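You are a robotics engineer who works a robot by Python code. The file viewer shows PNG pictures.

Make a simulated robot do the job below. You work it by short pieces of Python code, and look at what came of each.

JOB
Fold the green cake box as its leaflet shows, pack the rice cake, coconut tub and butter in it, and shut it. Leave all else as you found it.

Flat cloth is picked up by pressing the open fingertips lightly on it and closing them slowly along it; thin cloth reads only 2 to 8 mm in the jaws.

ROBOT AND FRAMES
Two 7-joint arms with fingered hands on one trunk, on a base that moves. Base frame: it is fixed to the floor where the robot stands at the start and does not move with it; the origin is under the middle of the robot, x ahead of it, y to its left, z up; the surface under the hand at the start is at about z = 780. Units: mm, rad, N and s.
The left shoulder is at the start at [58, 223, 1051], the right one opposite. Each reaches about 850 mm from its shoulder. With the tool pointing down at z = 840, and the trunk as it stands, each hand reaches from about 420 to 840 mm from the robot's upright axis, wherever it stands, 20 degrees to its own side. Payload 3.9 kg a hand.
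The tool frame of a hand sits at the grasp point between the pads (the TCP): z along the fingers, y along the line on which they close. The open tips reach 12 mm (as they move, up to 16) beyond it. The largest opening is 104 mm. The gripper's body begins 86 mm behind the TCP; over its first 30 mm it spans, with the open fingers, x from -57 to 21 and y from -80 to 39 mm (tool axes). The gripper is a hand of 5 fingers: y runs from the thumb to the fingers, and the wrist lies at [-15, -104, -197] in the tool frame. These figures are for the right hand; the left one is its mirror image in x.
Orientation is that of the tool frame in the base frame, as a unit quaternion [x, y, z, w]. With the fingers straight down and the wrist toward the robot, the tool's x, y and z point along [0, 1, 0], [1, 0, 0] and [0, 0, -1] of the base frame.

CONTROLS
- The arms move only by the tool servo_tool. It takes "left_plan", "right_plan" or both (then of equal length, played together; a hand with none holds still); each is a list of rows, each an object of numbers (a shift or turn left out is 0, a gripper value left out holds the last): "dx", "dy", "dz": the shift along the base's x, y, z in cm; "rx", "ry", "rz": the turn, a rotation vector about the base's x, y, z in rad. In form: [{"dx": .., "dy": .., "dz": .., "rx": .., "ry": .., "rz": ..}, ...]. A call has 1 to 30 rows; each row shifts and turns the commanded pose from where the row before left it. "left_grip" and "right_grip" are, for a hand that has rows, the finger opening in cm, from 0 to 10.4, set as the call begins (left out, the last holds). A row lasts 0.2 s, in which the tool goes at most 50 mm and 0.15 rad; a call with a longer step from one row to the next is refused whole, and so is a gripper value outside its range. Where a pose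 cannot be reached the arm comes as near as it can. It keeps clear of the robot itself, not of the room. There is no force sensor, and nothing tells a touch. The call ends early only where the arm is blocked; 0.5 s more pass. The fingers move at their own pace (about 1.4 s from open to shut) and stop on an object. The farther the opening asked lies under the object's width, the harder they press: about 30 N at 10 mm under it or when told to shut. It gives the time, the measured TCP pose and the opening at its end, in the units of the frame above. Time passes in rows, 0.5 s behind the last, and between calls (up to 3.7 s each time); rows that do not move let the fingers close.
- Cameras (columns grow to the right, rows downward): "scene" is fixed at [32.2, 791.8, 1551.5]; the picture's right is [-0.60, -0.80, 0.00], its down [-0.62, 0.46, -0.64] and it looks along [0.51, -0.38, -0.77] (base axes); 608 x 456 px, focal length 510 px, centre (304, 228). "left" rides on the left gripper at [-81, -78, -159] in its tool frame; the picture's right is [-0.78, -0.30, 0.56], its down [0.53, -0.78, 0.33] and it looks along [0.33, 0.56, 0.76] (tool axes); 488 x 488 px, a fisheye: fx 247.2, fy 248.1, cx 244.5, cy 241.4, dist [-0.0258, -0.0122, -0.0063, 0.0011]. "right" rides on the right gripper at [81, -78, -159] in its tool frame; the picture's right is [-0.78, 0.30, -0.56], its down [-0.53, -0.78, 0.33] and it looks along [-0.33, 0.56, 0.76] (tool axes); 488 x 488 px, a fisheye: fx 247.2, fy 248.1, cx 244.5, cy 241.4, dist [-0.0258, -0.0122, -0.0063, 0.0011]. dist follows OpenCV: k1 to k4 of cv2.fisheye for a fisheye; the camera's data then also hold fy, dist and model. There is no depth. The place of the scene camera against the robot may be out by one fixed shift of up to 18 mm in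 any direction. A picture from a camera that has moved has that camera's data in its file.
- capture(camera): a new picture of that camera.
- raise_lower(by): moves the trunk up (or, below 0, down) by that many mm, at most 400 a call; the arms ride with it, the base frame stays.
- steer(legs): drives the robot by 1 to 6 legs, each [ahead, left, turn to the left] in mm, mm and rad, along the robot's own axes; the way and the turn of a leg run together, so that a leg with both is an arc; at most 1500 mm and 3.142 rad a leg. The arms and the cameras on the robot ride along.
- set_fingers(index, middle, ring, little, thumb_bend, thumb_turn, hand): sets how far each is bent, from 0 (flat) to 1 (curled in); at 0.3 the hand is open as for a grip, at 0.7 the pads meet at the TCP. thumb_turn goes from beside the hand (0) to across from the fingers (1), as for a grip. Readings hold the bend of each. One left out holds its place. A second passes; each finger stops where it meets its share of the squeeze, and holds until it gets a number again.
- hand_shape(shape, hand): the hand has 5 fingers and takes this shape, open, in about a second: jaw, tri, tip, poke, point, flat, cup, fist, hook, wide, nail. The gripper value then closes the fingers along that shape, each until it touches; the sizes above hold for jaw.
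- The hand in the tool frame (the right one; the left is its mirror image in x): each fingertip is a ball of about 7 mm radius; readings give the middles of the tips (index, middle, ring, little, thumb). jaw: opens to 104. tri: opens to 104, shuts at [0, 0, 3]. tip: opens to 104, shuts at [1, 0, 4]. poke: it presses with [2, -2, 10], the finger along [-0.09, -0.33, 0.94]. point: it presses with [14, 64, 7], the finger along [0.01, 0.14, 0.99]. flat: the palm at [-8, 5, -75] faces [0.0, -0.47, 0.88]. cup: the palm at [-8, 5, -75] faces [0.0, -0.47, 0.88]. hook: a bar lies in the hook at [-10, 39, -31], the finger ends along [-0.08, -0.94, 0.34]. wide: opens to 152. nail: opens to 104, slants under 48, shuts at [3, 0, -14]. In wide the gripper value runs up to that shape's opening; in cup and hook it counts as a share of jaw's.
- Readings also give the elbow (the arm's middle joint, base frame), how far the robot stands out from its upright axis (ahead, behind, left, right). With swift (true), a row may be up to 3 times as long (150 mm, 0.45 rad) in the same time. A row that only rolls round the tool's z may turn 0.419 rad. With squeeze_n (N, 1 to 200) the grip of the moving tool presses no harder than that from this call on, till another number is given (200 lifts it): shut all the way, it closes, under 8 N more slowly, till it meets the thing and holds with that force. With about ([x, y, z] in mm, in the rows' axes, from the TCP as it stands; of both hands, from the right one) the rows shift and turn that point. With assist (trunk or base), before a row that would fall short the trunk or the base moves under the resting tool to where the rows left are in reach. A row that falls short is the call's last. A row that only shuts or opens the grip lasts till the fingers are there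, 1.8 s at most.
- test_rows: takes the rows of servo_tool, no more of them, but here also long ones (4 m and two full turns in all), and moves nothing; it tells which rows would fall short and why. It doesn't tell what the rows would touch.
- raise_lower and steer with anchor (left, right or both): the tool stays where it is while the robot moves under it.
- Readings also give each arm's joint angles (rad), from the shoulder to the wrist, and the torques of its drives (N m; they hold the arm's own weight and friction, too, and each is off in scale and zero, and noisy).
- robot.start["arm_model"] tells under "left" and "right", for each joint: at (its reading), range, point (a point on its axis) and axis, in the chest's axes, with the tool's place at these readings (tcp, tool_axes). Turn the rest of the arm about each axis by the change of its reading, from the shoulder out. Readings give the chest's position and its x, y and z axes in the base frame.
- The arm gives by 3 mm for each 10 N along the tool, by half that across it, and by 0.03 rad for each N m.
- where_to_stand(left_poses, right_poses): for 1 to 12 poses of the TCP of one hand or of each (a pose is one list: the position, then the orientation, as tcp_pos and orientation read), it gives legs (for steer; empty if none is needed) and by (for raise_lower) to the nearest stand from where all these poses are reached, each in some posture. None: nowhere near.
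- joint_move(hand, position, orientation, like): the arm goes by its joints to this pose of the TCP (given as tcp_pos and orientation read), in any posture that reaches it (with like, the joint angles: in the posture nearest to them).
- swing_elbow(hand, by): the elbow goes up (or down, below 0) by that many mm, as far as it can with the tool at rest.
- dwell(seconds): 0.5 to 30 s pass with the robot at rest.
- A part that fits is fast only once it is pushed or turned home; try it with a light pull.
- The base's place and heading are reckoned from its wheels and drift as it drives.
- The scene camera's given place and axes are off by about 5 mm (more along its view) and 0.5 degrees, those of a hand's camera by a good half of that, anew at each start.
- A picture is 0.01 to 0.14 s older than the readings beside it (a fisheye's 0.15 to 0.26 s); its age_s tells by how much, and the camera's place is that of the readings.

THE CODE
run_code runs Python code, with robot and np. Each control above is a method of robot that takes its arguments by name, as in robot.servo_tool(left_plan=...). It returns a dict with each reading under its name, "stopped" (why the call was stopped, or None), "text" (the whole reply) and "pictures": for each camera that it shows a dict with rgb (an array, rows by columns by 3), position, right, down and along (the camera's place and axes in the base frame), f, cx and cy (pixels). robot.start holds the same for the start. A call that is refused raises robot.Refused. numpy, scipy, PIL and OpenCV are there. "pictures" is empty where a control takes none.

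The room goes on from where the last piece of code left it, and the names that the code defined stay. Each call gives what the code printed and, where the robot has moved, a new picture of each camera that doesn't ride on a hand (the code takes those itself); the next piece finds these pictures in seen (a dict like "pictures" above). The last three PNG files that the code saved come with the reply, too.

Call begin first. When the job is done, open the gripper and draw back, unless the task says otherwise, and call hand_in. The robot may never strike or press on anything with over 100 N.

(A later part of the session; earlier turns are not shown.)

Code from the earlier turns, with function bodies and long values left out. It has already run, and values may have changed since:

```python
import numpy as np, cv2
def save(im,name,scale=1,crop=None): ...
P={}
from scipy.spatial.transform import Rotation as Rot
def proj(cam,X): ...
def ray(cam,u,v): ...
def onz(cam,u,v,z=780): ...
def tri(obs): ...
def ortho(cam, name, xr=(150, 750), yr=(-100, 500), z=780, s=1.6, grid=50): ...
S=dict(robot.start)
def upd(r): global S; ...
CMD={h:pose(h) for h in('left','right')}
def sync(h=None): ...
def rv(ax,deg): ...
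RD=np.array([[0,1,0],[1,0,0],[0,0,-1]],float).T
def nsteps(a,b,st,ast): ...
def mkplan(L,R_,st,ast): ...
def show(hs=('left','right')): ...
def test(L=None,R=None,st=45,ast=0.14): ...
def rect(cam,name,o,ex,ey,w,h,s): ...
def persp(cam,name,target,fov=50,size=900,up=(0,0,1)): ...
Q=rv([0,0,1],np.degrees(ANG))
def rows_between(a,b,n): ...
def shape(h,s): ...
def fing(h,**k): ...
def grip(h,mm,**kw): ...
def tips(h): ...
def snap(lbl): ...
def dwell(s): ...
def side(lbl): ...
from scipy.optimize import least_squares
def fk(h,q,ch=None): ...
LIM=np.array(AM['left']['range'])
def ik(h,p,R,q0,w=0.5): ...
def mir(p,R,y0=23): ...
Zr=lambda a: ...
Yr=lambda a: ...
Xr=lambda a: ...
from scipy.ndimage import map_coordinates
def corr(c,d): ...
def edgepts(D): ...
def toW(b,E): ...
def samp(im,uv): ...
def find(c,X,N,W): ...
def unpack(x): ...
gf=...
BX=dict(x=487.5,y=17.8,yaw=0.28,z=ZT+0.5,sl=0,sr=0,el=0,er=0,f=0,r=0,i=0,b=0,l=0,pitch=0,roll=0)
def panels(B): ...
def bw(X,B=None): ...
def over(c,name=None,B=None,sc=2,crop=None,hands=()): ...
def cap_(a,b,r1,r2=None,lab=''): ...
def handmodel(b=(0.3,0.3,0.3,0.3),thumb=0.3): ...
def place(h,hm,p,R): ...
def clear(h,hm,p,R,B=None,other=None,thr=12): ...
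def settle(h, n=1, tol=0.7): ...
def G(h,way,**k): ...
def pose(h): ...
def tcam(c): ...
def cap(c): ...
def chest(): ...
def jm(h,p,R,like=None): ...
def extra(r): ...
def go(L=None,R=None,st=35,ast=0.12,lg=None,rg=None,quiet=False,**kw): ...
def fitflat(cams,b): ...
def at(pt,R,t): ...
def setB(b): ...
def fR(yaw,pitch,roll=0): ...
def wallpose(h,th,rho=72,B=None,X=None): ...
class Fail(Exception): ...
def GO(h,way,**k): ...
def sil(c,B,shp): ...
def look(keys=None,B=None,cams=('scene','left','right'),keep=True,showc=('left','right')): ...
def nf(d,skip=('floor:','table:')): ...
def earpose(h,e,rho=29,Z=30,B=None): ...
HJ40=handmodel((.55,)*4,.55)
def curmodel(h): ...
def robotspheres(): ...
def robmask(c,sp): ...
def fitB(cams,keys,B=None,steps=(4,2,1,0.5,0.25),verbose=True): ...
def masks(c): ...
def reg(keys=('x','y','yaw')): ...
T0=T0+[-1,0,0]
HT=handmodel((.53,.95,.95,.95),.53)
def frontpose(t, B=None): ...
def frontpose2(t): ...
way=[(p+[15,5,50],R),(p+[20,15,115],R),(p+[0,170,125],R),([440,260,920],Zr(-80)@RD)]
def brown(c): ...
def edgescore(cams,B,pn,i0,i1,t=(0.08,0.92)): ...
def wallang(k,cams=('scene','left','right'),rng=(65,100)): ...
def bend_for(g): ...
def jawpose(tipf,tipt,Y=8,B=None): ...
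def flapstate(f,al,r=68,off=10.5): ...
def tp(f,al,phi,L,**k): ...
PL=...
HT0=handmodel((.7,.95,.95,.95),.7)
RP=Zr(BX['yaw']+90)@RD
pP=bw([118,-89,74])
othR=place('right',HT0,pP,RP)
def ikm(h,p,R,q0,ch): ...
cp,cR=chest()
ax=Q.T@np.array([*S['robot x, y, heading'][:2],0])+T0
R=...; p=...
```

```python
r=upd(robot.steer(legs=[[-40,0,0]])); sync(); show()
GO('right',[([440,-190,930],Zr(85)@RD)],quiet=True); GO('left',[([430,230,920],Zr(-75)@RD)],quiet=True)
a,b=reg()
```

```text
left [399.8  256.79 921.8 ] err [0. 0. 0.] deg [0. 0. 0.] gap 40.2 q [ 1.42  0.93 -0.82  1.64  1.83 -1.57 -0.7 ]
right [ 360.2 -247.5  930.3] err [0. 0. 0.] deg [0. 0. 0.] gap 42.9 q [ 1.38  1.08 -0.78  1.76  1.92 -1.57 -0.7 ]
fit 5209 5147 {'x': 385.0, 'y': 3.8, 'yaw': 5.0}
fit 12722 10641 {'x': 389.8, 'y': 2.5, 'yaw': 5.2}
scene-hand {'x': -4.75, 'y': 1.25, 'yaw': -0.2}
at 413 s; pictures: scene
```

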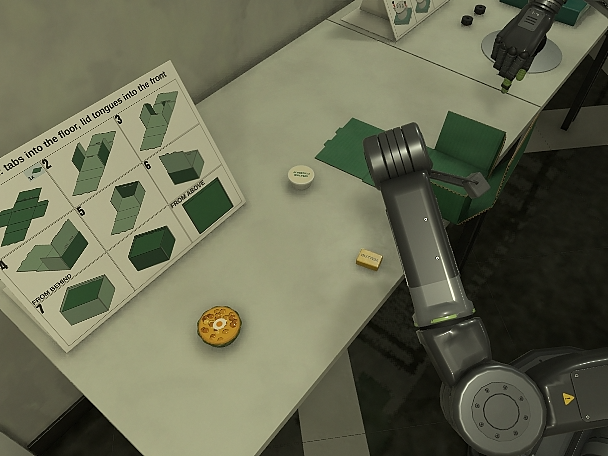

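```python
T0=T0+[-4,1,0]; sync(); BX.update(x=385.6,y=3.3,yaw=5.1)
def pinchR(th,lead=0,X=117,rho=73,dz=0):
    a=np.radians(th); R=Zr(BX['yaw'])@Xr(90-th-lead)@Zr(90)@RD
    return bw([X,-86.5-rho*np.cos(a),rho*np.sin(a)+dz])-R@[0,0,3.5],R
p,R=pinchR(72,lead=3)
test(R=[(p-R[:,2]*55,R),(p,R),pinchR(88,5)])
GO('right',[(p-R[:,2]*55,R)]); settle('right'); GO('right',[(p,R)],st=10)
look(['x','y','yaw'],showc=('left','right')); print(tips('right')[[0,4]])
```

```text
every row is in reach
right fingertips at the last pose, as now bent (base frame): [[507.0, 76.0, 853.0], [526.0, 50.0, 905.0], [542.0, 53.0, 913.0], [553.0, 55.0, 919.0], [527.0, 21.0, 857.0]]
right [ 516.69 -111.14  908.8 ] err [ 3.51 -1.13  2.07] deg [0.27 0.03 0.04] gap 42.9 q [ 1.53  0.41 -0.82  0.86  1.85 -1.64 -1.21]
right [508.43 -96.22 852.2 ] err [-3.48 -0.39 -1.41] deg [-0.21 -0.18  0.11] gap 42.9 q [ 1.42  0.43 -0.84  0.94  1.83 -1.55 -1.24]
fit 26595 22433 {'x': 384.4, 'y': 0.5, 'yaw': 5.9}
[[ 506.24  -66.75  855.85]
 [ 510.86 -123.55  841.76]]
at 417 s; pictures: scene, l.png, r.png
```

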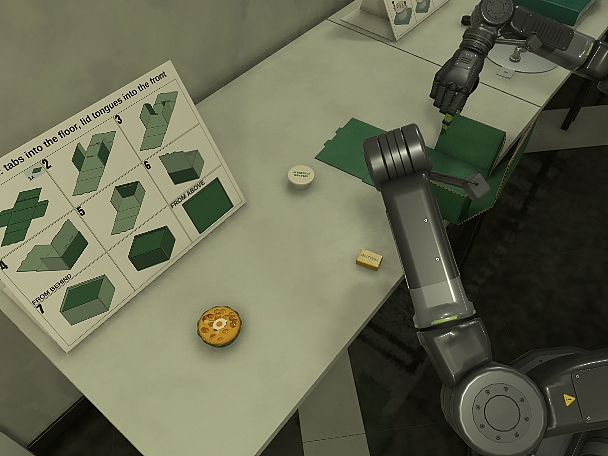

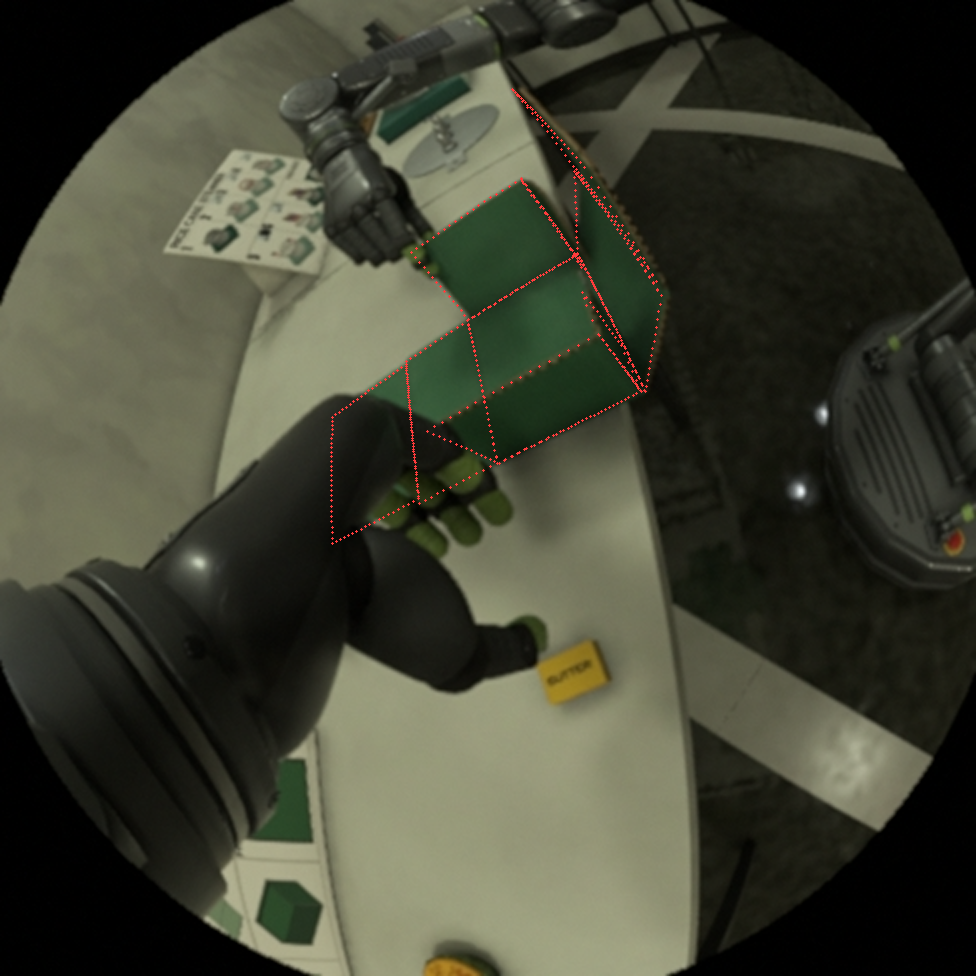

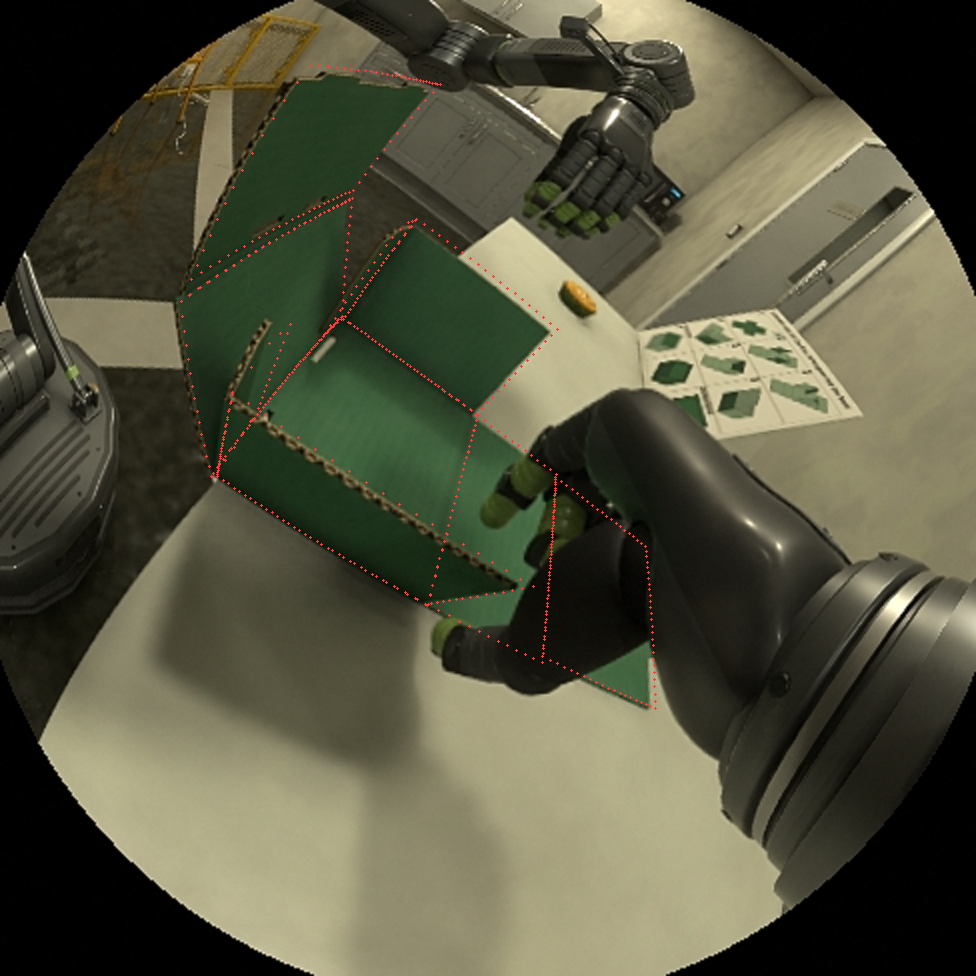

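```python
BX.update(x=385.3,y=2.5,yaw=5.3)
p,R=pinchR(72,lead=3,X=118.5); GO('right',[(p,R)],quiet=True)
grip('right',0,squeeze_n=20); dwell(0.5); print(S['right_finger_gap'],S['right_fingertips'][0],S['right_fingertips'][4])
B0=dict(BX)
GO('right',[pinchR(t,l,X=118.5) for t,l in((76,5),(82,6),(88,6))],st=5,ast=0.04)
print(S['right_finger_gap'],S['right_fingertips'][0],S['right_fingertips'][4])
look(['x','y','yaw','sr'],dict(sr=86),showc=('left','right')); wallang('sr');wallang('sl')
```

```text
0.0 [2.8, 3.0, 4.3] [-0.1, -8.1, 2.3]
right [506.74 -73.95 855.2 ] err [-4.76  1.02 -2.05] deg [-0.07 -0.01  0.25] gap 0.0 q [ 1.55  0.35 -1.03  0.99  1.66 -1.57 -1.06]
0.0 [2.8, 3.0, 4.3] [0.2, -9.2, 3.5]
fit 55047 28665 {'x': 373.8, 'y': -1.5, 'yaw': 7.7, 'sr': 88.0}
sr {'scene': (84.5, 0.043), 'left': (82.5, 0.024), 'right': (87.5, 0.242)}
sl {'scene': (83.25, 0.054), 'left': (82.5, 0.141), 'right': (83.0, 0.083)}
at 423 s; pictures: scene, l.png, r.png
```

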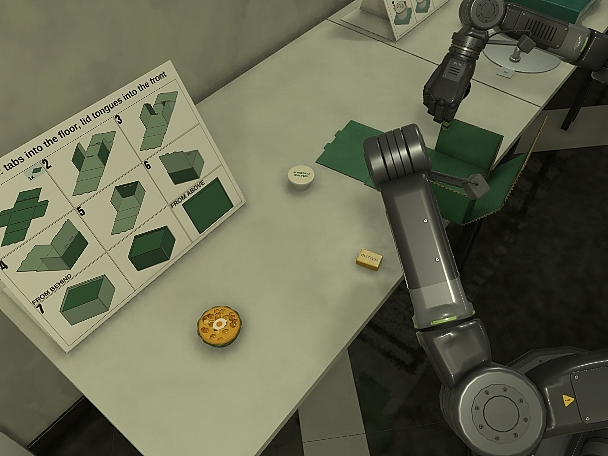

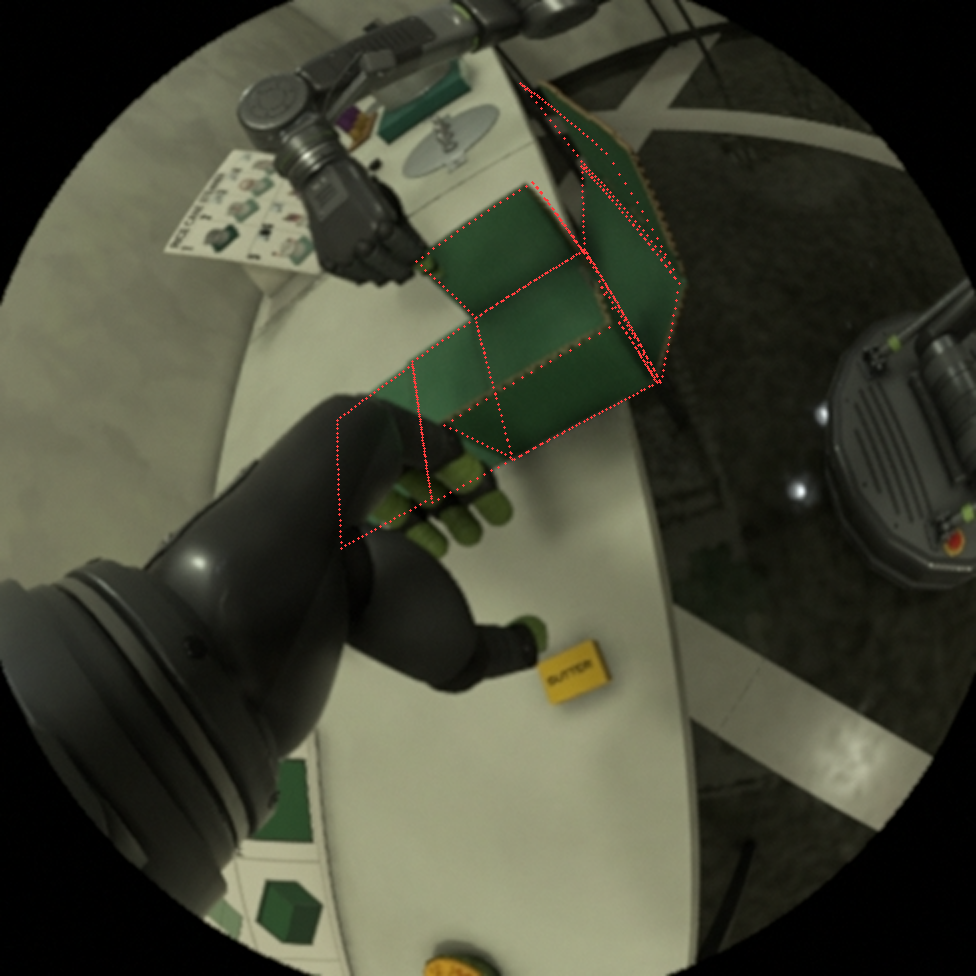

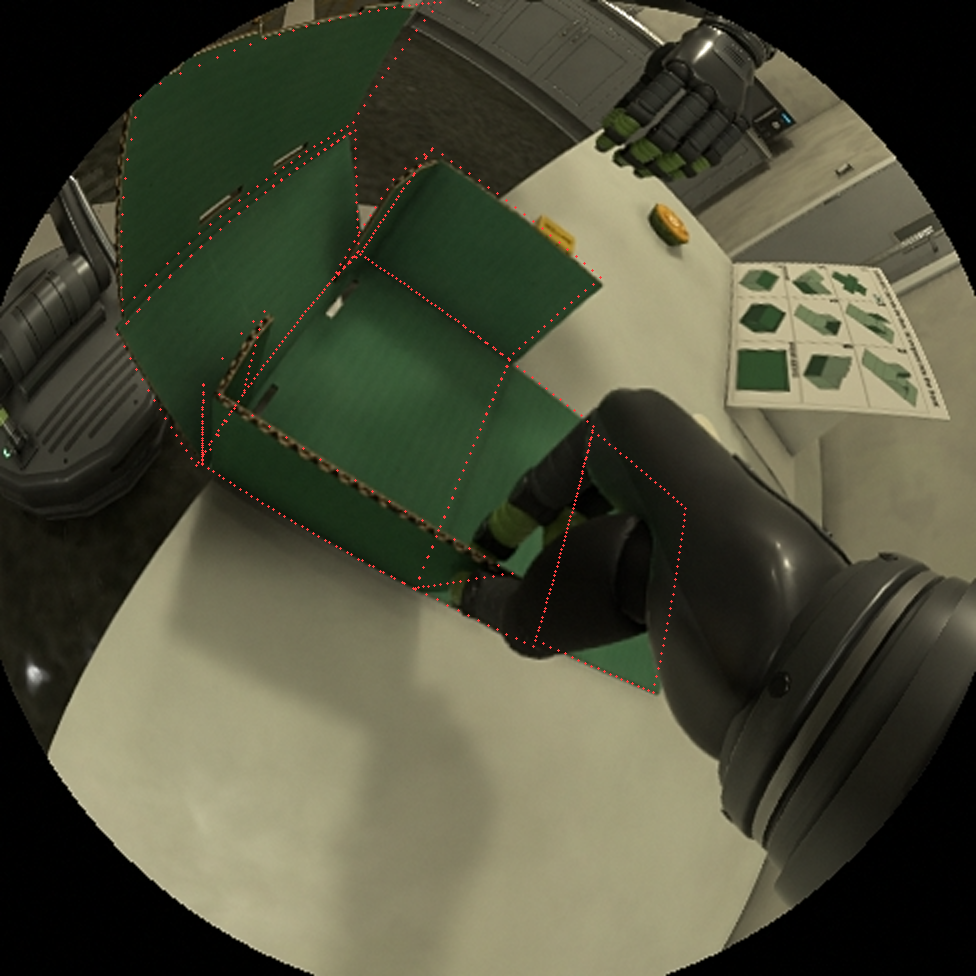

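```python
cs=[P[c] for c in('scene','left','right')]
BX.update(fitB(cs,['x','y','yaw','f','r'],dict(BX,sl=82,f=60))); wallang('sr');wallang('sl')
print(Zr(-BX['yaw'])@(pose('right')[0]-bw([0,0,0])))
RN=Zr(BX['yaw']-85)@Yr(-25)@RD
for Y in(150,145,140,135): print(Y,clear('left',HJ40,bw([45,Y,60]),RN,thr=25))
```

```text
fit 29063 23207 {'x': 378.3, 'y': -0.2, 'yaw': 7.7, 'f': 60.0, 'r': 13.5}
sr {'scene': (84.0, 0.042), 'left': (82.0, 0.022), 'right': (87.0, 0.231)}
sl {'scene': (83.5, 0.052), 'left': (82.75, 0.143), 'right': (83.5, 0.084)}
[117.41 -90.25  74.4 ]
150 {'sl:index_tip': 11, 'sl:index': 11, 'sl:middle': 12, 'sl:middle_tip': 13, 'sl:ring_tip': 15, 'sl:ring': 15, 'sl:little': 23, 'sl:little_tip': 24}
145 {'sl:index_tip': 6, 'sl:index': 6, 'sl:middle': 7, 'sl:middle_tip': 8, 'sl:ring_tip': 10, 'sl:ring': 10, 'sl:little': 19, 'sl:little_tip': 19}
140 {'sl:index_tip': 1, 'sl:index': 1, 'sl:middle': 2, 'sl:middle_tip': 3, 'sl:ring_tip': 5, 'sl:ring': 5, 'sl:little': 14, 'sl:little_tip': 14}
135 {'sl:index': -4, 'sl:middle': -3, 'sl:index_tip': -3, 'sl:middle_tip': -2, 'sl:ring_tip': 0, 'sl:ring': 0, 'sl:little_tip': 9, 'sl:little': 10}
at 423 s; pictures: none, as the robot has not moved
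```

```python
BX.update(sl=83,sr=87)
GO('left',[(bw([85,175,75]),RN),(bw([85,148,62]),RN)],st=25)
for Y in(140,134,129):
    GO('left',[(bw([85,Y,62]),RN)],st=5,quiet=True)
    look(['x','y','yaw'],showc=()); wallang('sl'); print(Y)
over(P['right'],'r.png'); over(P['left'],'l.png')
```

```text
left [440.83 155.96 840.7 ] err [-1.88 -1.84 -2.1 ] deg [ 0.07  0.19 -0.12] gap 40.2 q [ 1.08  0.78 -0.74  1.59  1.89 -1.11 -0.89]
fit 23087 22400 {'x': 378.8, 'y': -1.5, 'yaw': 8.1}
sl {'scene': (83.75, 0.066), 'left': (84.25, 0.091), 'right': (79.25, 0.062)}
140
fit 22108 22002 {'x': 378.8, 'y': -1.0, 'yaw': 8.1}
sl {'scene': (88.25, 0.055), 'left': (87.25, 0.081), 'right': (82.5, 0.072)}
134
fit 24297 23055 {'x': 378.1, 'y': -2.2, 'yaw': 8.0}
sl {'scene': (91.5, 0.049), 'left': (90.75, 0.07), 'right': (86.0, 0.087)}
129
at 428 s; pictures: scene, r.png, l.png
```

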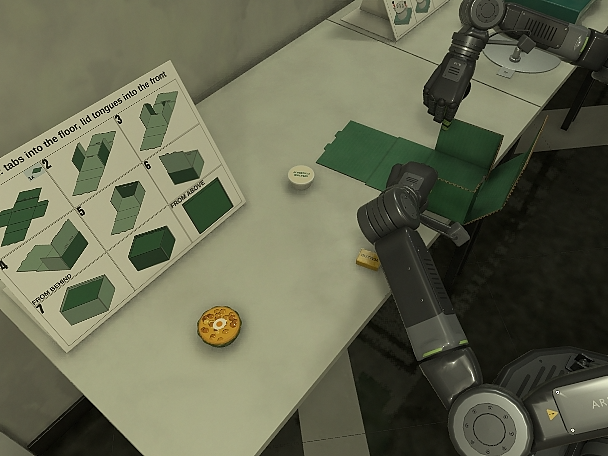

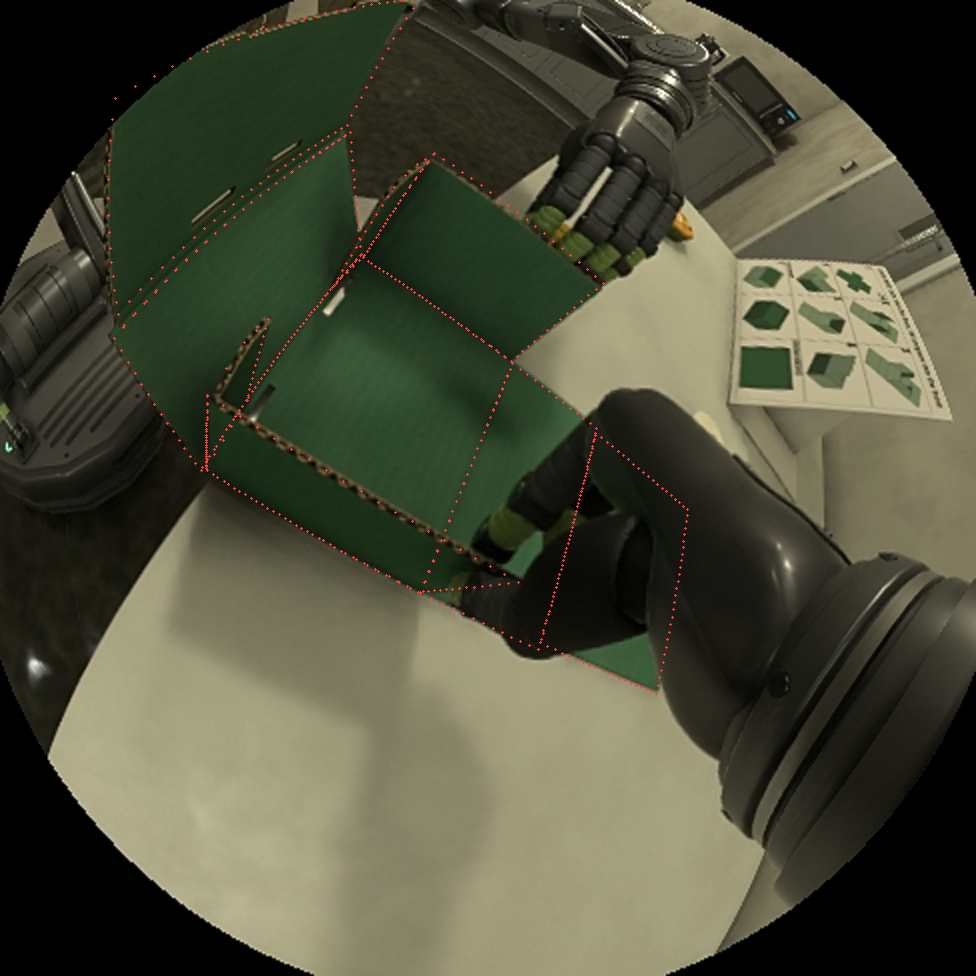

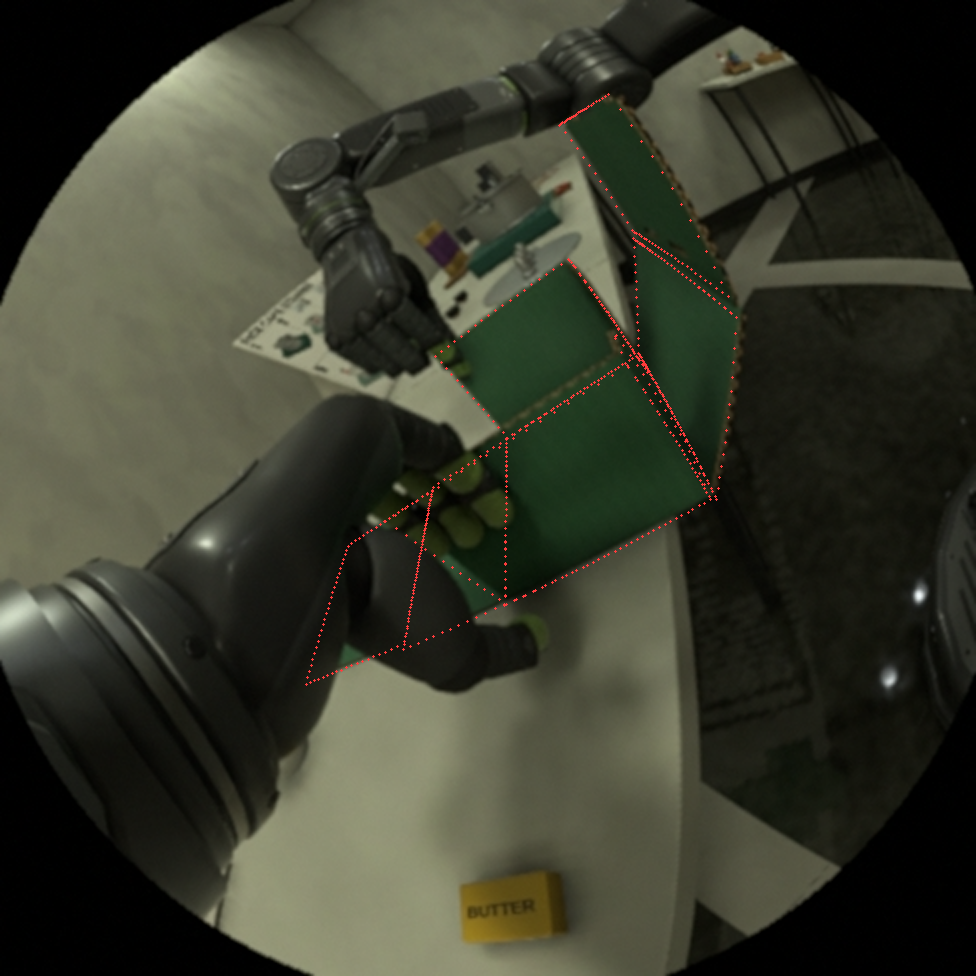

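```python
p,R=CMD['left']; GO('left',[(bw([85,150,62]),RN),(bw([70,200,90]),RN)],st=15,quiet=True)
look(['x','y','yaw','f','r'],dict(sl=88),showc=()); wallang('sl'); wallang('sr')
HJO=handmodel((.3,)*4,.3)
f0,a0=BX['f'],BX['r']+BX['i']
p0,R0_,g=jawpose(*tp(f0,a0,-38,119,off=32))
way=[(bw([-90,220,130]),Zr(-45)@Yr(-25)@RD),(p0+[-5,110,15],Zr(-20)@R0_),(p0,R0_)]
for w in way: print(clear('left',HJO,*w,thr=25))
test(L=way+[jawpose(a,b)[:2] for f,al,(a,b) in PL[3:]])
```

```text
fit 21296 20539 {'x': 378.6, 'y': -2.0, 'yaw': 8.4, 'f': 59.2, 'r': 14.2}
sl {'scene': (91.5, 0.083), 'left': (90.0, 0.061), 'right': (87.75, 0.097)}
sr {'scene': (84.25, 0.041), 'left': (84.75, 0.011), 'right': (87.0, 0.233)}
{}
{'i:index_tip': 22}
{}
left hand would fall short: row 1, 2, 3, 4, 5, 6, 7, 8, 9, 10, 11 (row 1: joint 4 at its end (1 is at the shoulder); short by 19.0 mm and 0.07 rad; another posture of the arm reaches the last pose; with assist the robot looks for a place from which the rows are in reach)
left fingertips at the last pose, as now bent (base frame): [[397.0, 100.0, 814.0], [391.0, 116.0, 814.0], [386.0, 132.0, 818.0], [383.0, 148.0, 830.0], [344.0, 85.0, 820.0]]
at 429 s; pictures: scene
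```

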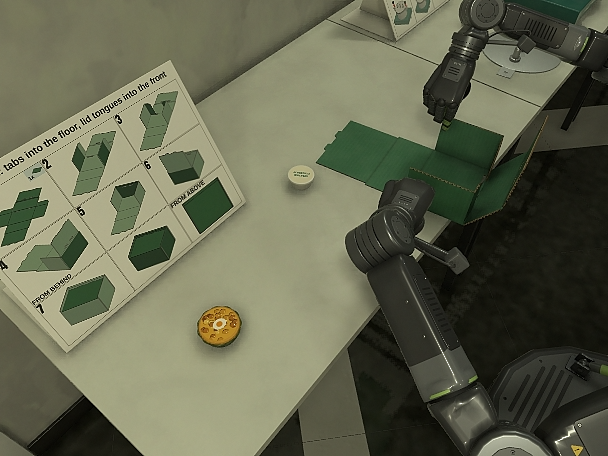

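```python
BX.update(sl=89.5,sr=87)
def touchpose(f,al,psi,phi,g,r=68,gap=3.5,Y=15):
    Bt=dict(BX,f=f,r=al/2,i=al/2); bb_=bend_for(g); hm=handmodel((bb_,)*4,bb_)
    R=Zr(BX['yaw']+psi)@Yr(phi)@RD; pn=panels(Bt)['i']; n=np.cross(pn['ea'],pn['eb']); n=n*np.sign(n@(Zr(BX['yaw'])@np.array([-np.sin(np.radians(f+al)),0,-np.cos(np.radians(f+al))])))
    p=pn['o']+r*pn['ea']+Y*pn['eb']-R@np.array([11,g/2+7.5,4])
    s=place('left',hm,p,R); m=np.char.endswith(hm[1],'_tip')&(hm[1]!='thumb_tip'); d=((s[m,:3]-pn['o'])@n-s[m,3]).min()
    return p+n*(gap-d),R,Bt,hm
E1=[(f0,a0,-50,-25,80,25),(f0,a0,-50,-25,80,3.5),(68,34,-45,-27,80,3.5),(77,43,-35,-30,85,3.5),(84,52,-22,-33,95,3.5),(88,62,-10,-35,104,3.5),(89,76,0,-32,97,3.5)]
WP=[]
for f,al,psi,phi,g,gap in E1:
    p,R,Bt,hm=touchpose(f,al,psi,phi,g,gap=gap); WP.append((p,R,g)); print(f,al,p,p+R@[15,-104,-197],clear('left',hm,p,R,B=Bt,other=place('right',HT0,*pose('right')),thr=14))
p0,R0_,_=WP[0]
way=[(bw([-20,210,150]),Zr(-65)@Yr(-20)@RD),(p0+[-10,105,10],Zr(-15)@R0_),(p0,R0_)]
for w in way: print(clear('left',handmodel((.4,)*4,.4),*w,thr=25))
test(L=way+[w[:2] for w in WP[1:]]+[jawpose(a,b)[:2] for f,al,(a,b) in PL[7:]])
```

```text
59.25 28.0 [231.49  18.94 914.91] [ 108.71  148.02 1049.5 ] {}
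59.25 28.0 [252.74  22.08 915.94] [ 129.95  151.15 1050.53] {'i:little_tip': 3, 'i:little': 6, 'i:ring_tip': 12, 'i:ring': 12}
68 34 [289.52  23.7  926.22] [ 152.27  144.32 1054.53] {'i:little_tip': 3, 'i:ring_tip': 8, 'i:little': 12, 'i:ring': 13}
77 43 [331.77  23.41 921.99] [ 169.88  121.26 1040.59] {'i:ring_tip': 3, 'i:little_tip': 4, 'i:middle_tip': 9}
84 52 [360.58  18.49 906.85] [ 175.05   78.81 1015.42] {'i:ring_tip': 3, 'i:middle_tip': 4, 'i:index_tip': 9, 'i:little_tip': 10}
88 62 [378.93  11.23 889.55] [181.24  31.75 991.27] {'i:middle_tip': 3, 'i:ring_tip': 4, 'i:index_tip': 4}
89 76 [394.13   4.34 878.41] [201.41  -8.95 990.37] {'i:index_tip': 3, 'i:middle_tip': 3, 'i:ring_tip': 6}
{}
{}
{'i:little_tip': 25}
left hand would fall short: row 2, 3, 4, 5, 6, 7, 8, 9, 10, 11 (row 2: joint 4 at its end (1 is at the shoulder); short by 45.0 mm and 0.052 rad; another posture of the arm reaches the last pose; with assist the robot looks for a place from which the rows are in reach)
left fingertips at the last pose, as now bent (base frame): [[398.0, 101.0, 814.0], [391.0, 117.0, 814.0], [386.0, 133.0, 818.0], [383.0, 148.0, 830.0], [345.0, 86.0, 820.0]]
at 429 s; pictures: scene
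```

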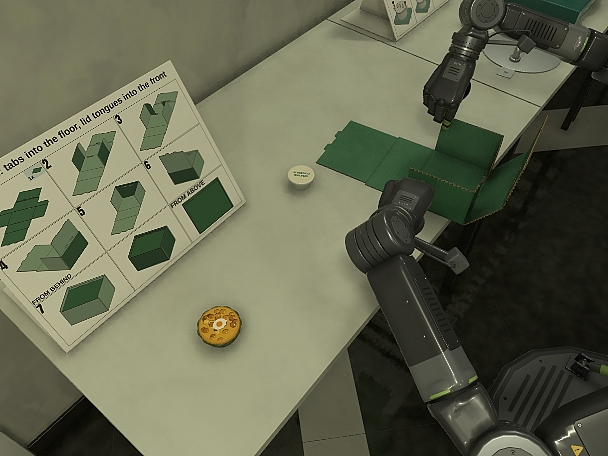

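```python
sh=fk('left',S['left_joint angles'])[2][1]; print(sh)
E1=[(f0,a0,-80,-25,70,20,0),(f0,a0,-80,-25,70,3.5,0),(68,34,-65,-25,70,3.5,0),(77,43,-45,-26,80,3.5,5),(84,52,-25,-30,92,3.5,10),(88,62,-10,-33,104,3.5,15),(89,76,0,-32,97,3.5,15)]
WP=[]
for f,al,psi,phi,g,gap,Y in E1:
    p,R,Bt,hm=touchpose(f,al,psi,phi,g,gap=gap,Y=Y); WP.append((p,R,g)); print(f,al,p,round(np.linalg.norm(p+R@[15,-104,-197]-sh)),clear('left',hm,p,R,B=Bt,other=place('right',HT0,*pose('right')),thr=14))
p0,R0_,_=WP[0]
way=[(bw([-30,230,110]),Zr(-80)@Yr(-25)@RD),(p0+[-8,130,-10],Zr(-15)@R0_),(p0,R0_)]
for w in way: print(clear('left',handmodel((.43,)*4,.43),*w,thr=25),round(np.linalg.norm(w[0]+w[1]@[15,-104,-197]-sh)))
test(L=way+[w[:2] for w in WP[1:]]+[jawpose(a,b)[:2] for f,al,(a,b) in PL[7:]])
```

```text
[ -42.62  243.68 1040.44]
59.25 28.0 [244.41  16.29 916.68] 251 {}
59.25 28.0 [260.71  18.7  917.48] 267 {'i:little_tip': 3, 'i:little': 6}
68 34 [293.94  17.64 931.7 ] 262 {'i:little_tip': 3, 'i:little': 13, 'i:ring_tip': 13}
77 43 [333.43  20.3  928.04] 263 {'i:little_tip': 3, 'i:ring_tip': 4, 'i:middle_tip': 12}
84 52 [360.93  16.08 910.64] 278 {'i:ring_tip': 3, 'i:middle_tip': 5, 'i:little_tip': 9, 'i:index_tip': 10}
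88 62 [377.89  11.26 891.34] 313 {'i:middle_tip': 3, 'i:ring_tip': 4, 'i:index_tip': 4}
89 76 [394.13   4.34 878.41] 355 {'i:index_tip': 3, 'i:middle_tip': 3, 'i:ring_tip': 6}
{} 376
{} 295
{'i:little': 20, 'i:little_tip': 20} 251
every row is in reach
left fingertips at the last pose, as now bent (base frame): [[397.0, 101.0, 814.0], [391.0, 117.0, 814.0], [386.0, 133.0, 818.0], [383.0, 148.0, 830.0], [344.0, 86.0, 820.0]]
at 429 s; pictures: scene
```

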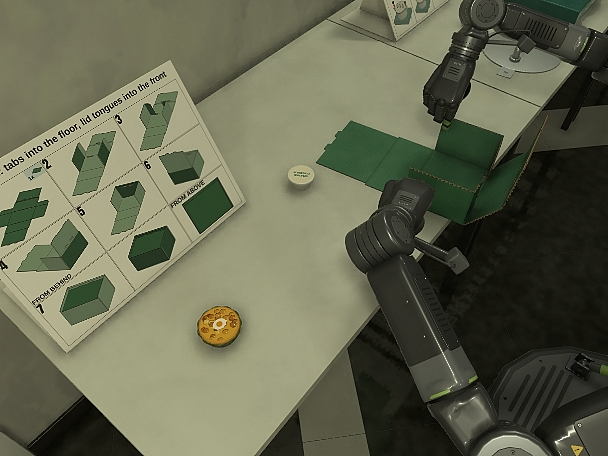

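```python
E1=[(f0,a0,-80,-25,70,20,-40),(f0,a0,-80,-25,70,3.5,-40),(68,34,-65,-25,70,3.5,-35),(77,43,-45,-26,80,3.5,-25),(84,52,-25,-30,92,3.5,-12),(88,62,-10,-33,104,3.5,0),(89,76,0,-32,97,3.5,5)]
WP=[touchpose(f,al,psi,phi,g,gap=gap,Y=Y)[:2]+(g,) for f,al,psi,phi,g,gap,Y in E1]
p0,R0_,_=WP[0]
way=[(bw([-30,230,110]),Zr(-80)@Yr(-25)@RD),(p0+[-20,170,-10],Zr(-15)@R0_),(p0,R0_)]
for w in way: print(clear('left',handmodel((.43,)*4,.43),*w,thr=25))
GO('left',way,st=25,lg=70)
GO('left',[w[:2] for w in WP[1:3]],st=8,ast=0.06)
GO('left',[WP[3][:2]],st=8,ast=0.06,lg=80)
look(['x','y','yaw','f','r','i'],dict(f=77,r=21,i=21),showc=('right','scene')); wallang('sl'); wallang('sr')
```

```text
{}
{}
{'i:little': 20, 'i:little_tip': 20}
left [247.67 -25.6  918.9 ] err [-2.59 -2.31  2.22] deg [-0.   -0.1  -0.07] gap 69.5 q [ 1.22  0.58 -0.95  2.4   1.07 -1.08  0.39]
left [298.56 -19.36 931.7 ] err [-0.49 -2.38  0.  ] deg [ 0.06 -0.05 -0.22] gap 69.5 q [ 1.26  0.54 -0.94  2.36  0.87 -1.22  0.61]
left [337.04 -11.69 928.5 ] err [-0.78 -2.31  0.46] deg [-0.03 -0.1  -0.26] gap 79.9 q [ 1.26  0.43 -0.99  2.36  0.53 -1.48  0.88]
fit 28184 23006 {'x': 385.6, 'y': -2.5, 'yaw': 8.6, 'f': 77.2, 'r': 15.8, 'i': 20.8}
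sl {'scene': (91.25, 0.083), 'left': (81.0, 0.034), 'right': (88.5, 0.094)}
sr {'scene': (84.25, 0.022), 'left': (65.0, 0.019), 'right': (86.75, 0.207)}
at 438 s; pictures: scene, r.png, s.png
```

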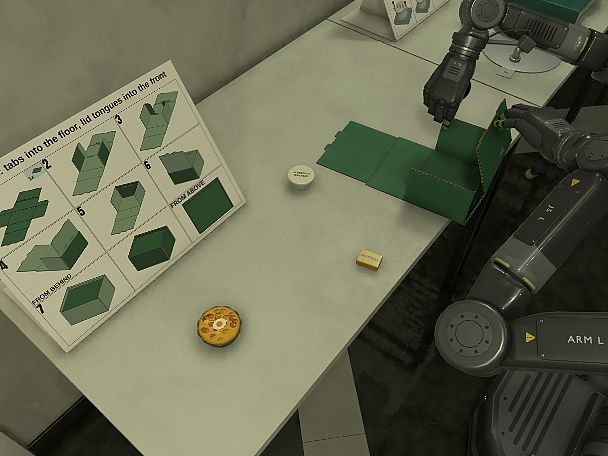

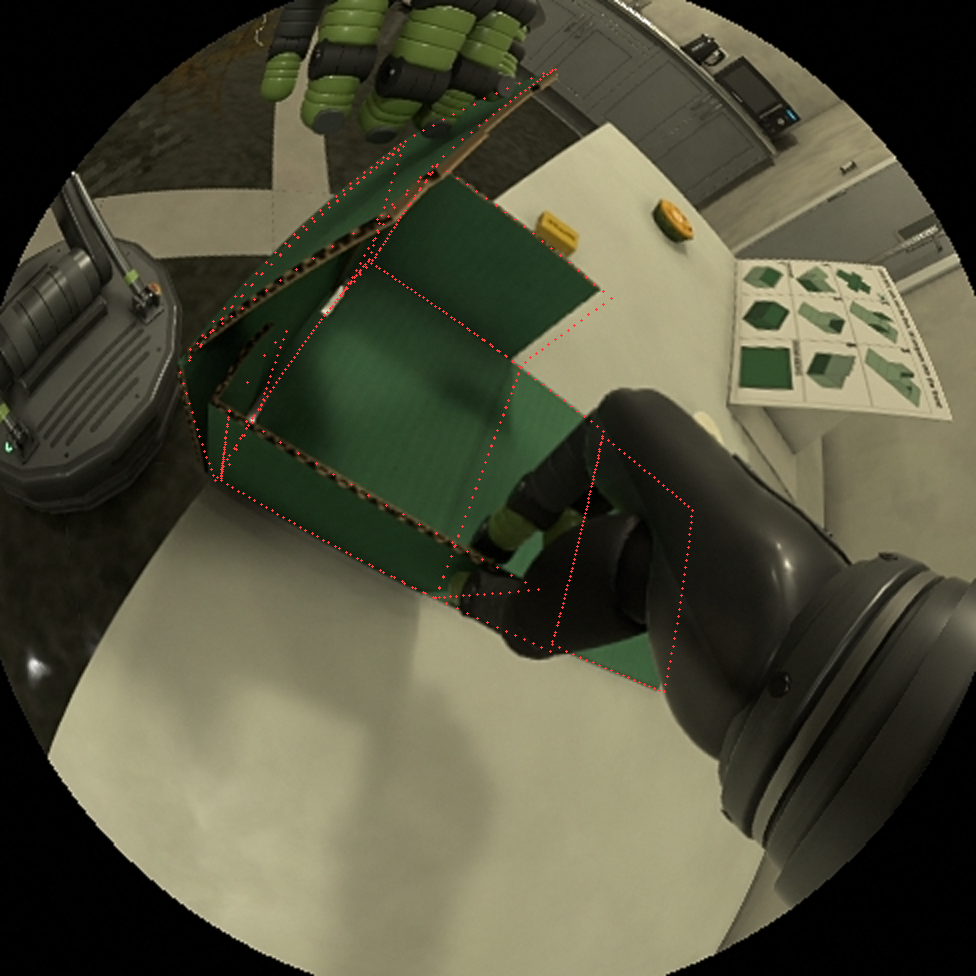

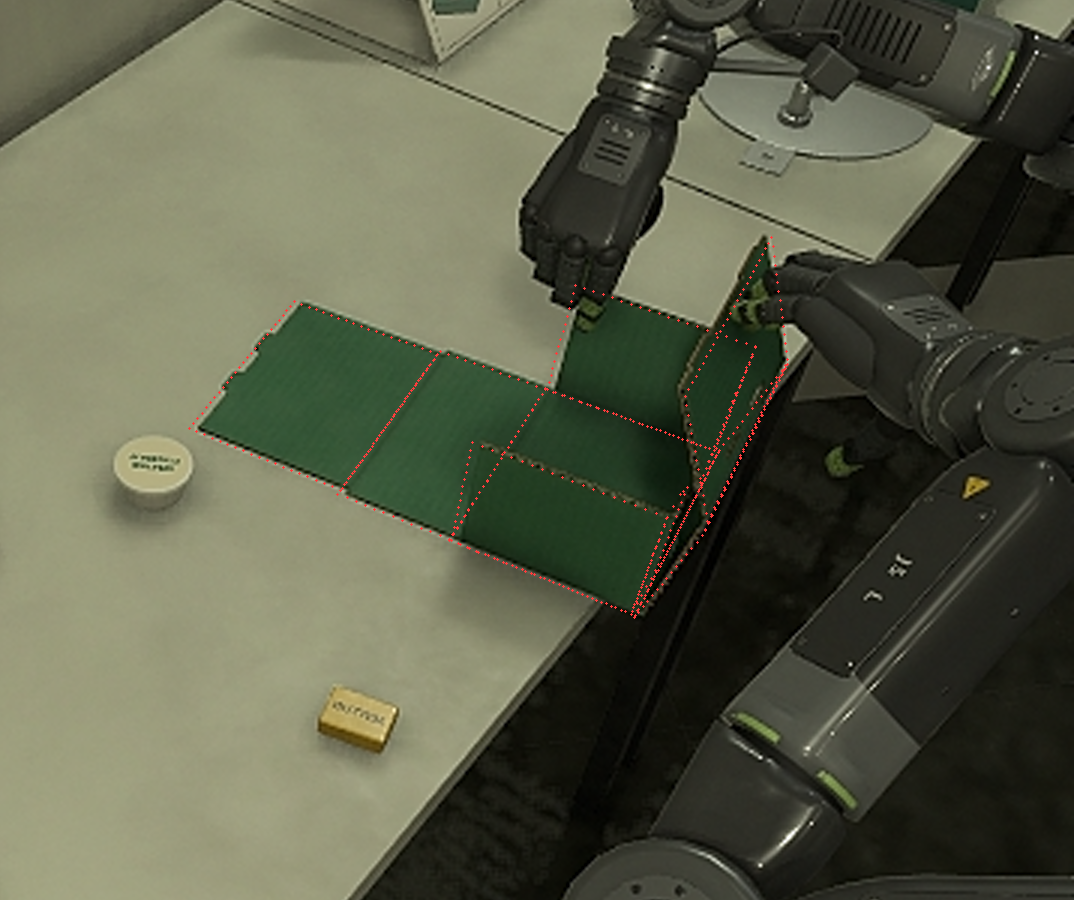

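```python
import inspect
_old=panels
def panels(B):
    R0=Zr(B['yaw'])@Yr(B['pitch'])@Xr(B['roll']); o=np.array([B['x'],B['y'],B['z']]); out={}
    def mk(n,o,ea,eb,pts): out[n]=dict(o=o,ea=ea,eb=eb,uv=np.array(pts,float),P=np.array([o+a*ea+b*eb for a,b in pts]))
    ex,ey,ez=R0.T
    mk('floor',o,ex,ey,[(0,-86.5),(129.3,-86.5),(129.3,86.5),(0,86.5)])
    for s,k in((1,'l'),(-1,'r')):
        a=np.radians(B['s'+k]); up=s*ey*np.cos(a)+ez*np.sin(a); nin=ez*np.cos(a)-s*ey*np.sin(a); oo=o+s*86.5*ey+3*ex
        mk('s'+k,oo,ex,up,[(0,0),(125,0),(125,91.6),(0,91.6)])
        e=np.radians(B['e'+k]); d=-ex*np.cos(e)+nin*np.sin(e)
        mk('e'+k,oo,d,up,[(0,2.5),(41,2.5),(41,81),(23,90.6),(0,90.6)])
    a=np.radians(B['f']); d=-ex*np.cos(a)+ez*np.sin(a); mk('f',o,d,ey,[(0,-87.5),(92,-87.5),(92,87.5),(0,87.5)]); oo=o+92*d
    a+=np.radians(B['r']); d=-ex*np.cos(a)+ez*np.sin(a); mk('r',oo,d,ey,[(0,-83),(7.3,-83),(7.3,83),(0,83)]); oo=oo+7.3*d
    a+=np.radians(B['i']); d=-ex*np.cos(a)+ez*np.sin(a); mk('i',oo,d,ey,[(0,-83),(90.5,-83),(90.5,83),(0,83)])
    oo=o+129.3*ex; a=np.radians(B['b']); d=ex*np.cos(a)+ez*np.sin(a); mk('b',oo,d,ey,[(0,-86),(83.5,-86),(83.5,86),(0,86)]); oo=oo+83.5*d
    a+=np.radians(B['l']); d=ex*np.cos(a)+ez*np.sin(a); mk('l',oo,d,ey,[(0,-81.7),(120.4,-81.7),(120.4,81.7),(0,81.7)])
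    return out
EP=[]
for s_ in(1,-1):
    EP+=[(a,s_*86.05,0,s_) for a in np.linspace(138,207,10)]+[(a,s_*81.67,0,s_) for a in np.linspace(220,328,14)]+[(333.25,s_*a,1,0) for a in np.linspace(44,77,7)]
EP=np.array(EP)
def fitpose(cams=('scene',),Ws=(10,5,4)):
    cs=[P[c] for c in cams]; b=np.array([BX['x'],BX['y'],BX['yaw'],781.25])
    for W in Ws:
        X,N=toW(b,EP); obs=[find(c,X,N,W) for c in cs]
        def f(v):
            X,N=toW(np.r_[v,b[3]],EP)
            return np.r_[np.concatenate([((proj(c,X[o[:,0].astype(int)])-o[:,1:3])*o[:,3:5]).sum(1) for c,o in zip(cs,obs) if len(o)]),0.01*(v-b[:3])]
        s=least_squares(f,b[:3],loss='soft_l1',f_scale=0.5); b[:3]=s.x
    print('pose',[len(o) for o in obs],round(np.std(s.fun),2),b[:3]); BX.update(x=b[0],y=b[1],yaw=b[2])
def look2(keys,B={},showc=('right','scene')):
    BX.update(B)
    for c in('scene','left','right'): cap(c)
    fitpose(); look(keys,showc=showc); wallang('sl'); wallang('sr')
BX['x']=380; fitpose()
BX.update(fitB([P[c] for c in('scene','left','right')],['f','r','i']))
for f,al,psi,phi,g,gap,Y in E1[4:]:
    GO('left',[touchpose(f,al,psi,phi,g,gap=gap,Y=Y)[:2]],st=8,ast=0.06,lg=g,quiet=True)
look2(['f','r','i'],dict(f=88,r=38,i=38))
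```

```text
pose [61] 0.13 [380.83  -5.34   8.61]
fit 30982 21067 {'f': 81.2, 'r': 11.5, 'i': 20.8}
pose [61] 0.13 [382.05  -4.06   7.61]
fit 20552 19872 {'f': 88.2, 'r': 36.0, 'i': 38.0}
sl {'scene': (90.25, 0.092), 'left': (65.0, 0.013), 'right': (87.0, 0.011)}
sr {'scene': (97.5, 0.006), 'left': (88.5, 0.093), 'right': (88.25, 0.189)}
at 443 s; pictures: scene, r.png, s.png
```

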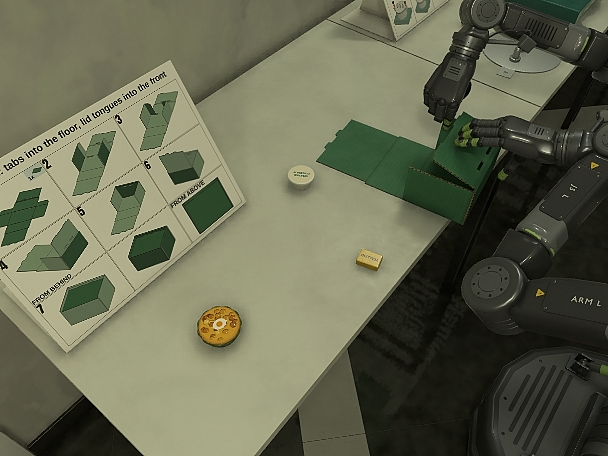

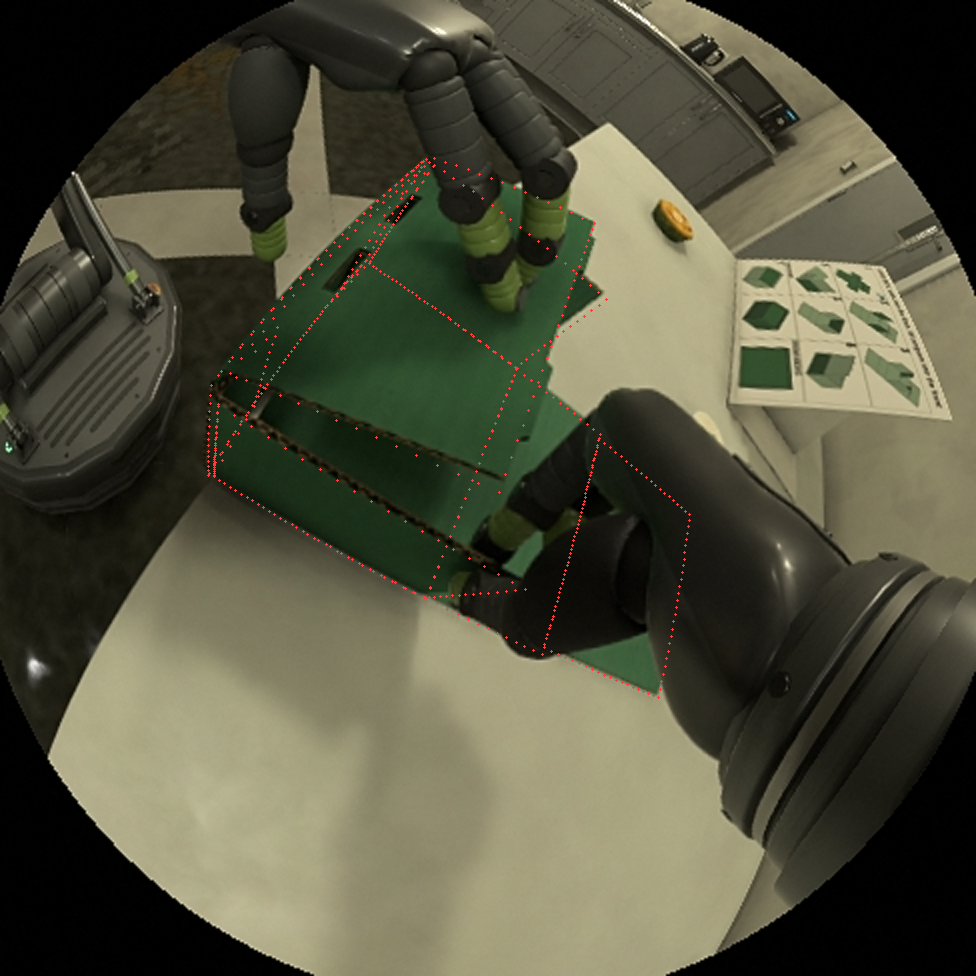

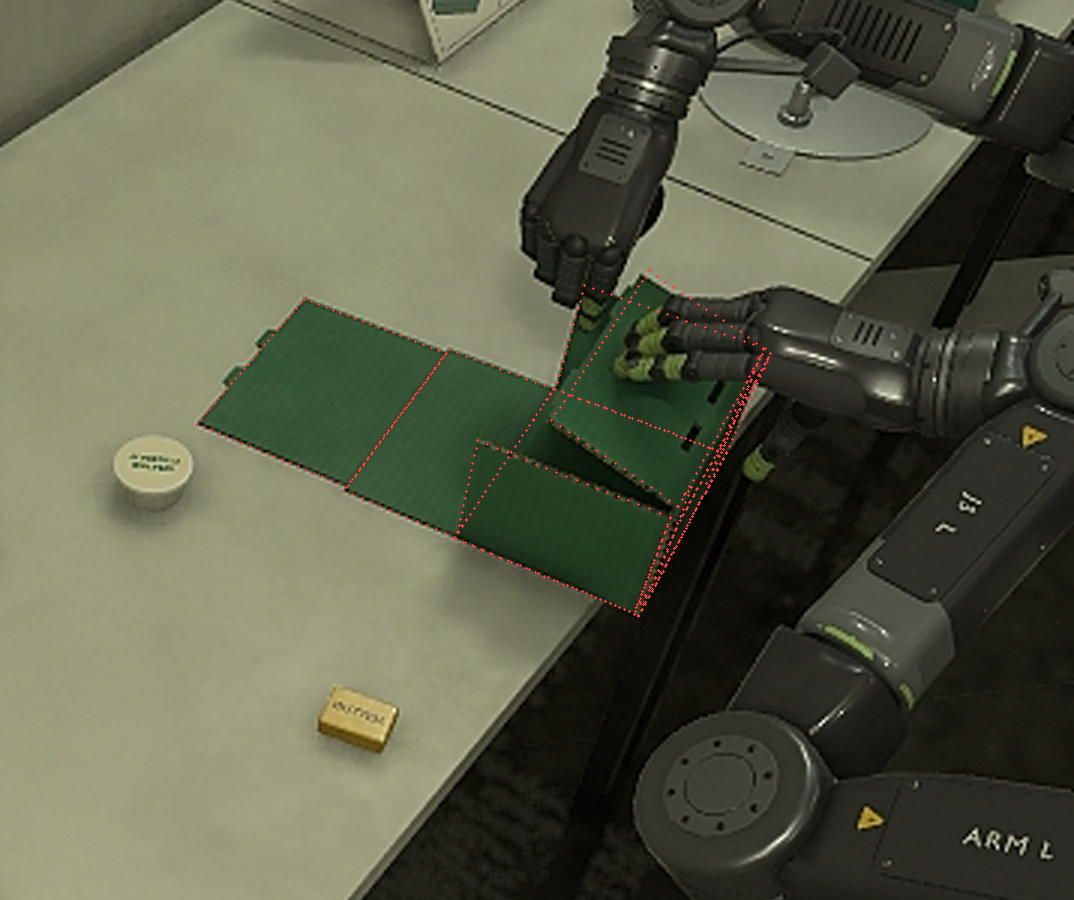

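```python
def b2(f,al,thumb,r=68,off=11,Y=2):
    p,R,g=jawpose(flapstate(f,al,r=r,off=off),thumb,Y=Y); GO('left',[(p,R)],st=5,ast=0.05,lg=g,quiet=True)
    t=tips('left'); tb=(Zr(-BX['yaw'])@(t-bw([0,0,0])).T).T
    print(al,'g',round(g),S['left_finger_gap'],'idx',tb[0],'mid',tb[1],'thumb',tb[4],'err',pose('left')[0]-p)
b2(89,84,(-22,64),off=12)
b2(89,93,(-13,62),off=12)
b2(89,103,(-10.5,60))
look2(['f','r','i'],dict(f=88,r=51,i=51))
```

```text
84 g 91 89.7 idx [ 67.56  -4.4  118.05] mid [ 67.98  12.1  117.4 ] thumb [-27.3    1.48  61.98] err [-0.81 -0.73 -0.8 ]
93 g 81 52.1 idx [57.59 -2.74 99.83] mid [ 60.33  14.35 101.14] thumb [ 1.19  5.69 70.67] err [-1.67  0.81 -0.7 ]
103 g 75 80.4 idx [74.73 -4.   95.16] mid [76.36 13.1  96.09] thumb [-13.81   3.44  60.23] err [-1.93  0.01  0.28]
pose [60] 0.12 [392.59   7.34   0.03]
fit 14554 14435 {'f': 88.0, 'r': 48.2, 'i': 51.0}
sl {'scene': (90.25, 0.109), 'left': (75.75, 0.004), 'right': (87.25, 0.035)}
sr {'scene': (91.5, 0.023), 'left': (91.25, 0.142), 'right': (92.5, 0.235)}
at 446 s; pictures: scene, r.png, s.png
```

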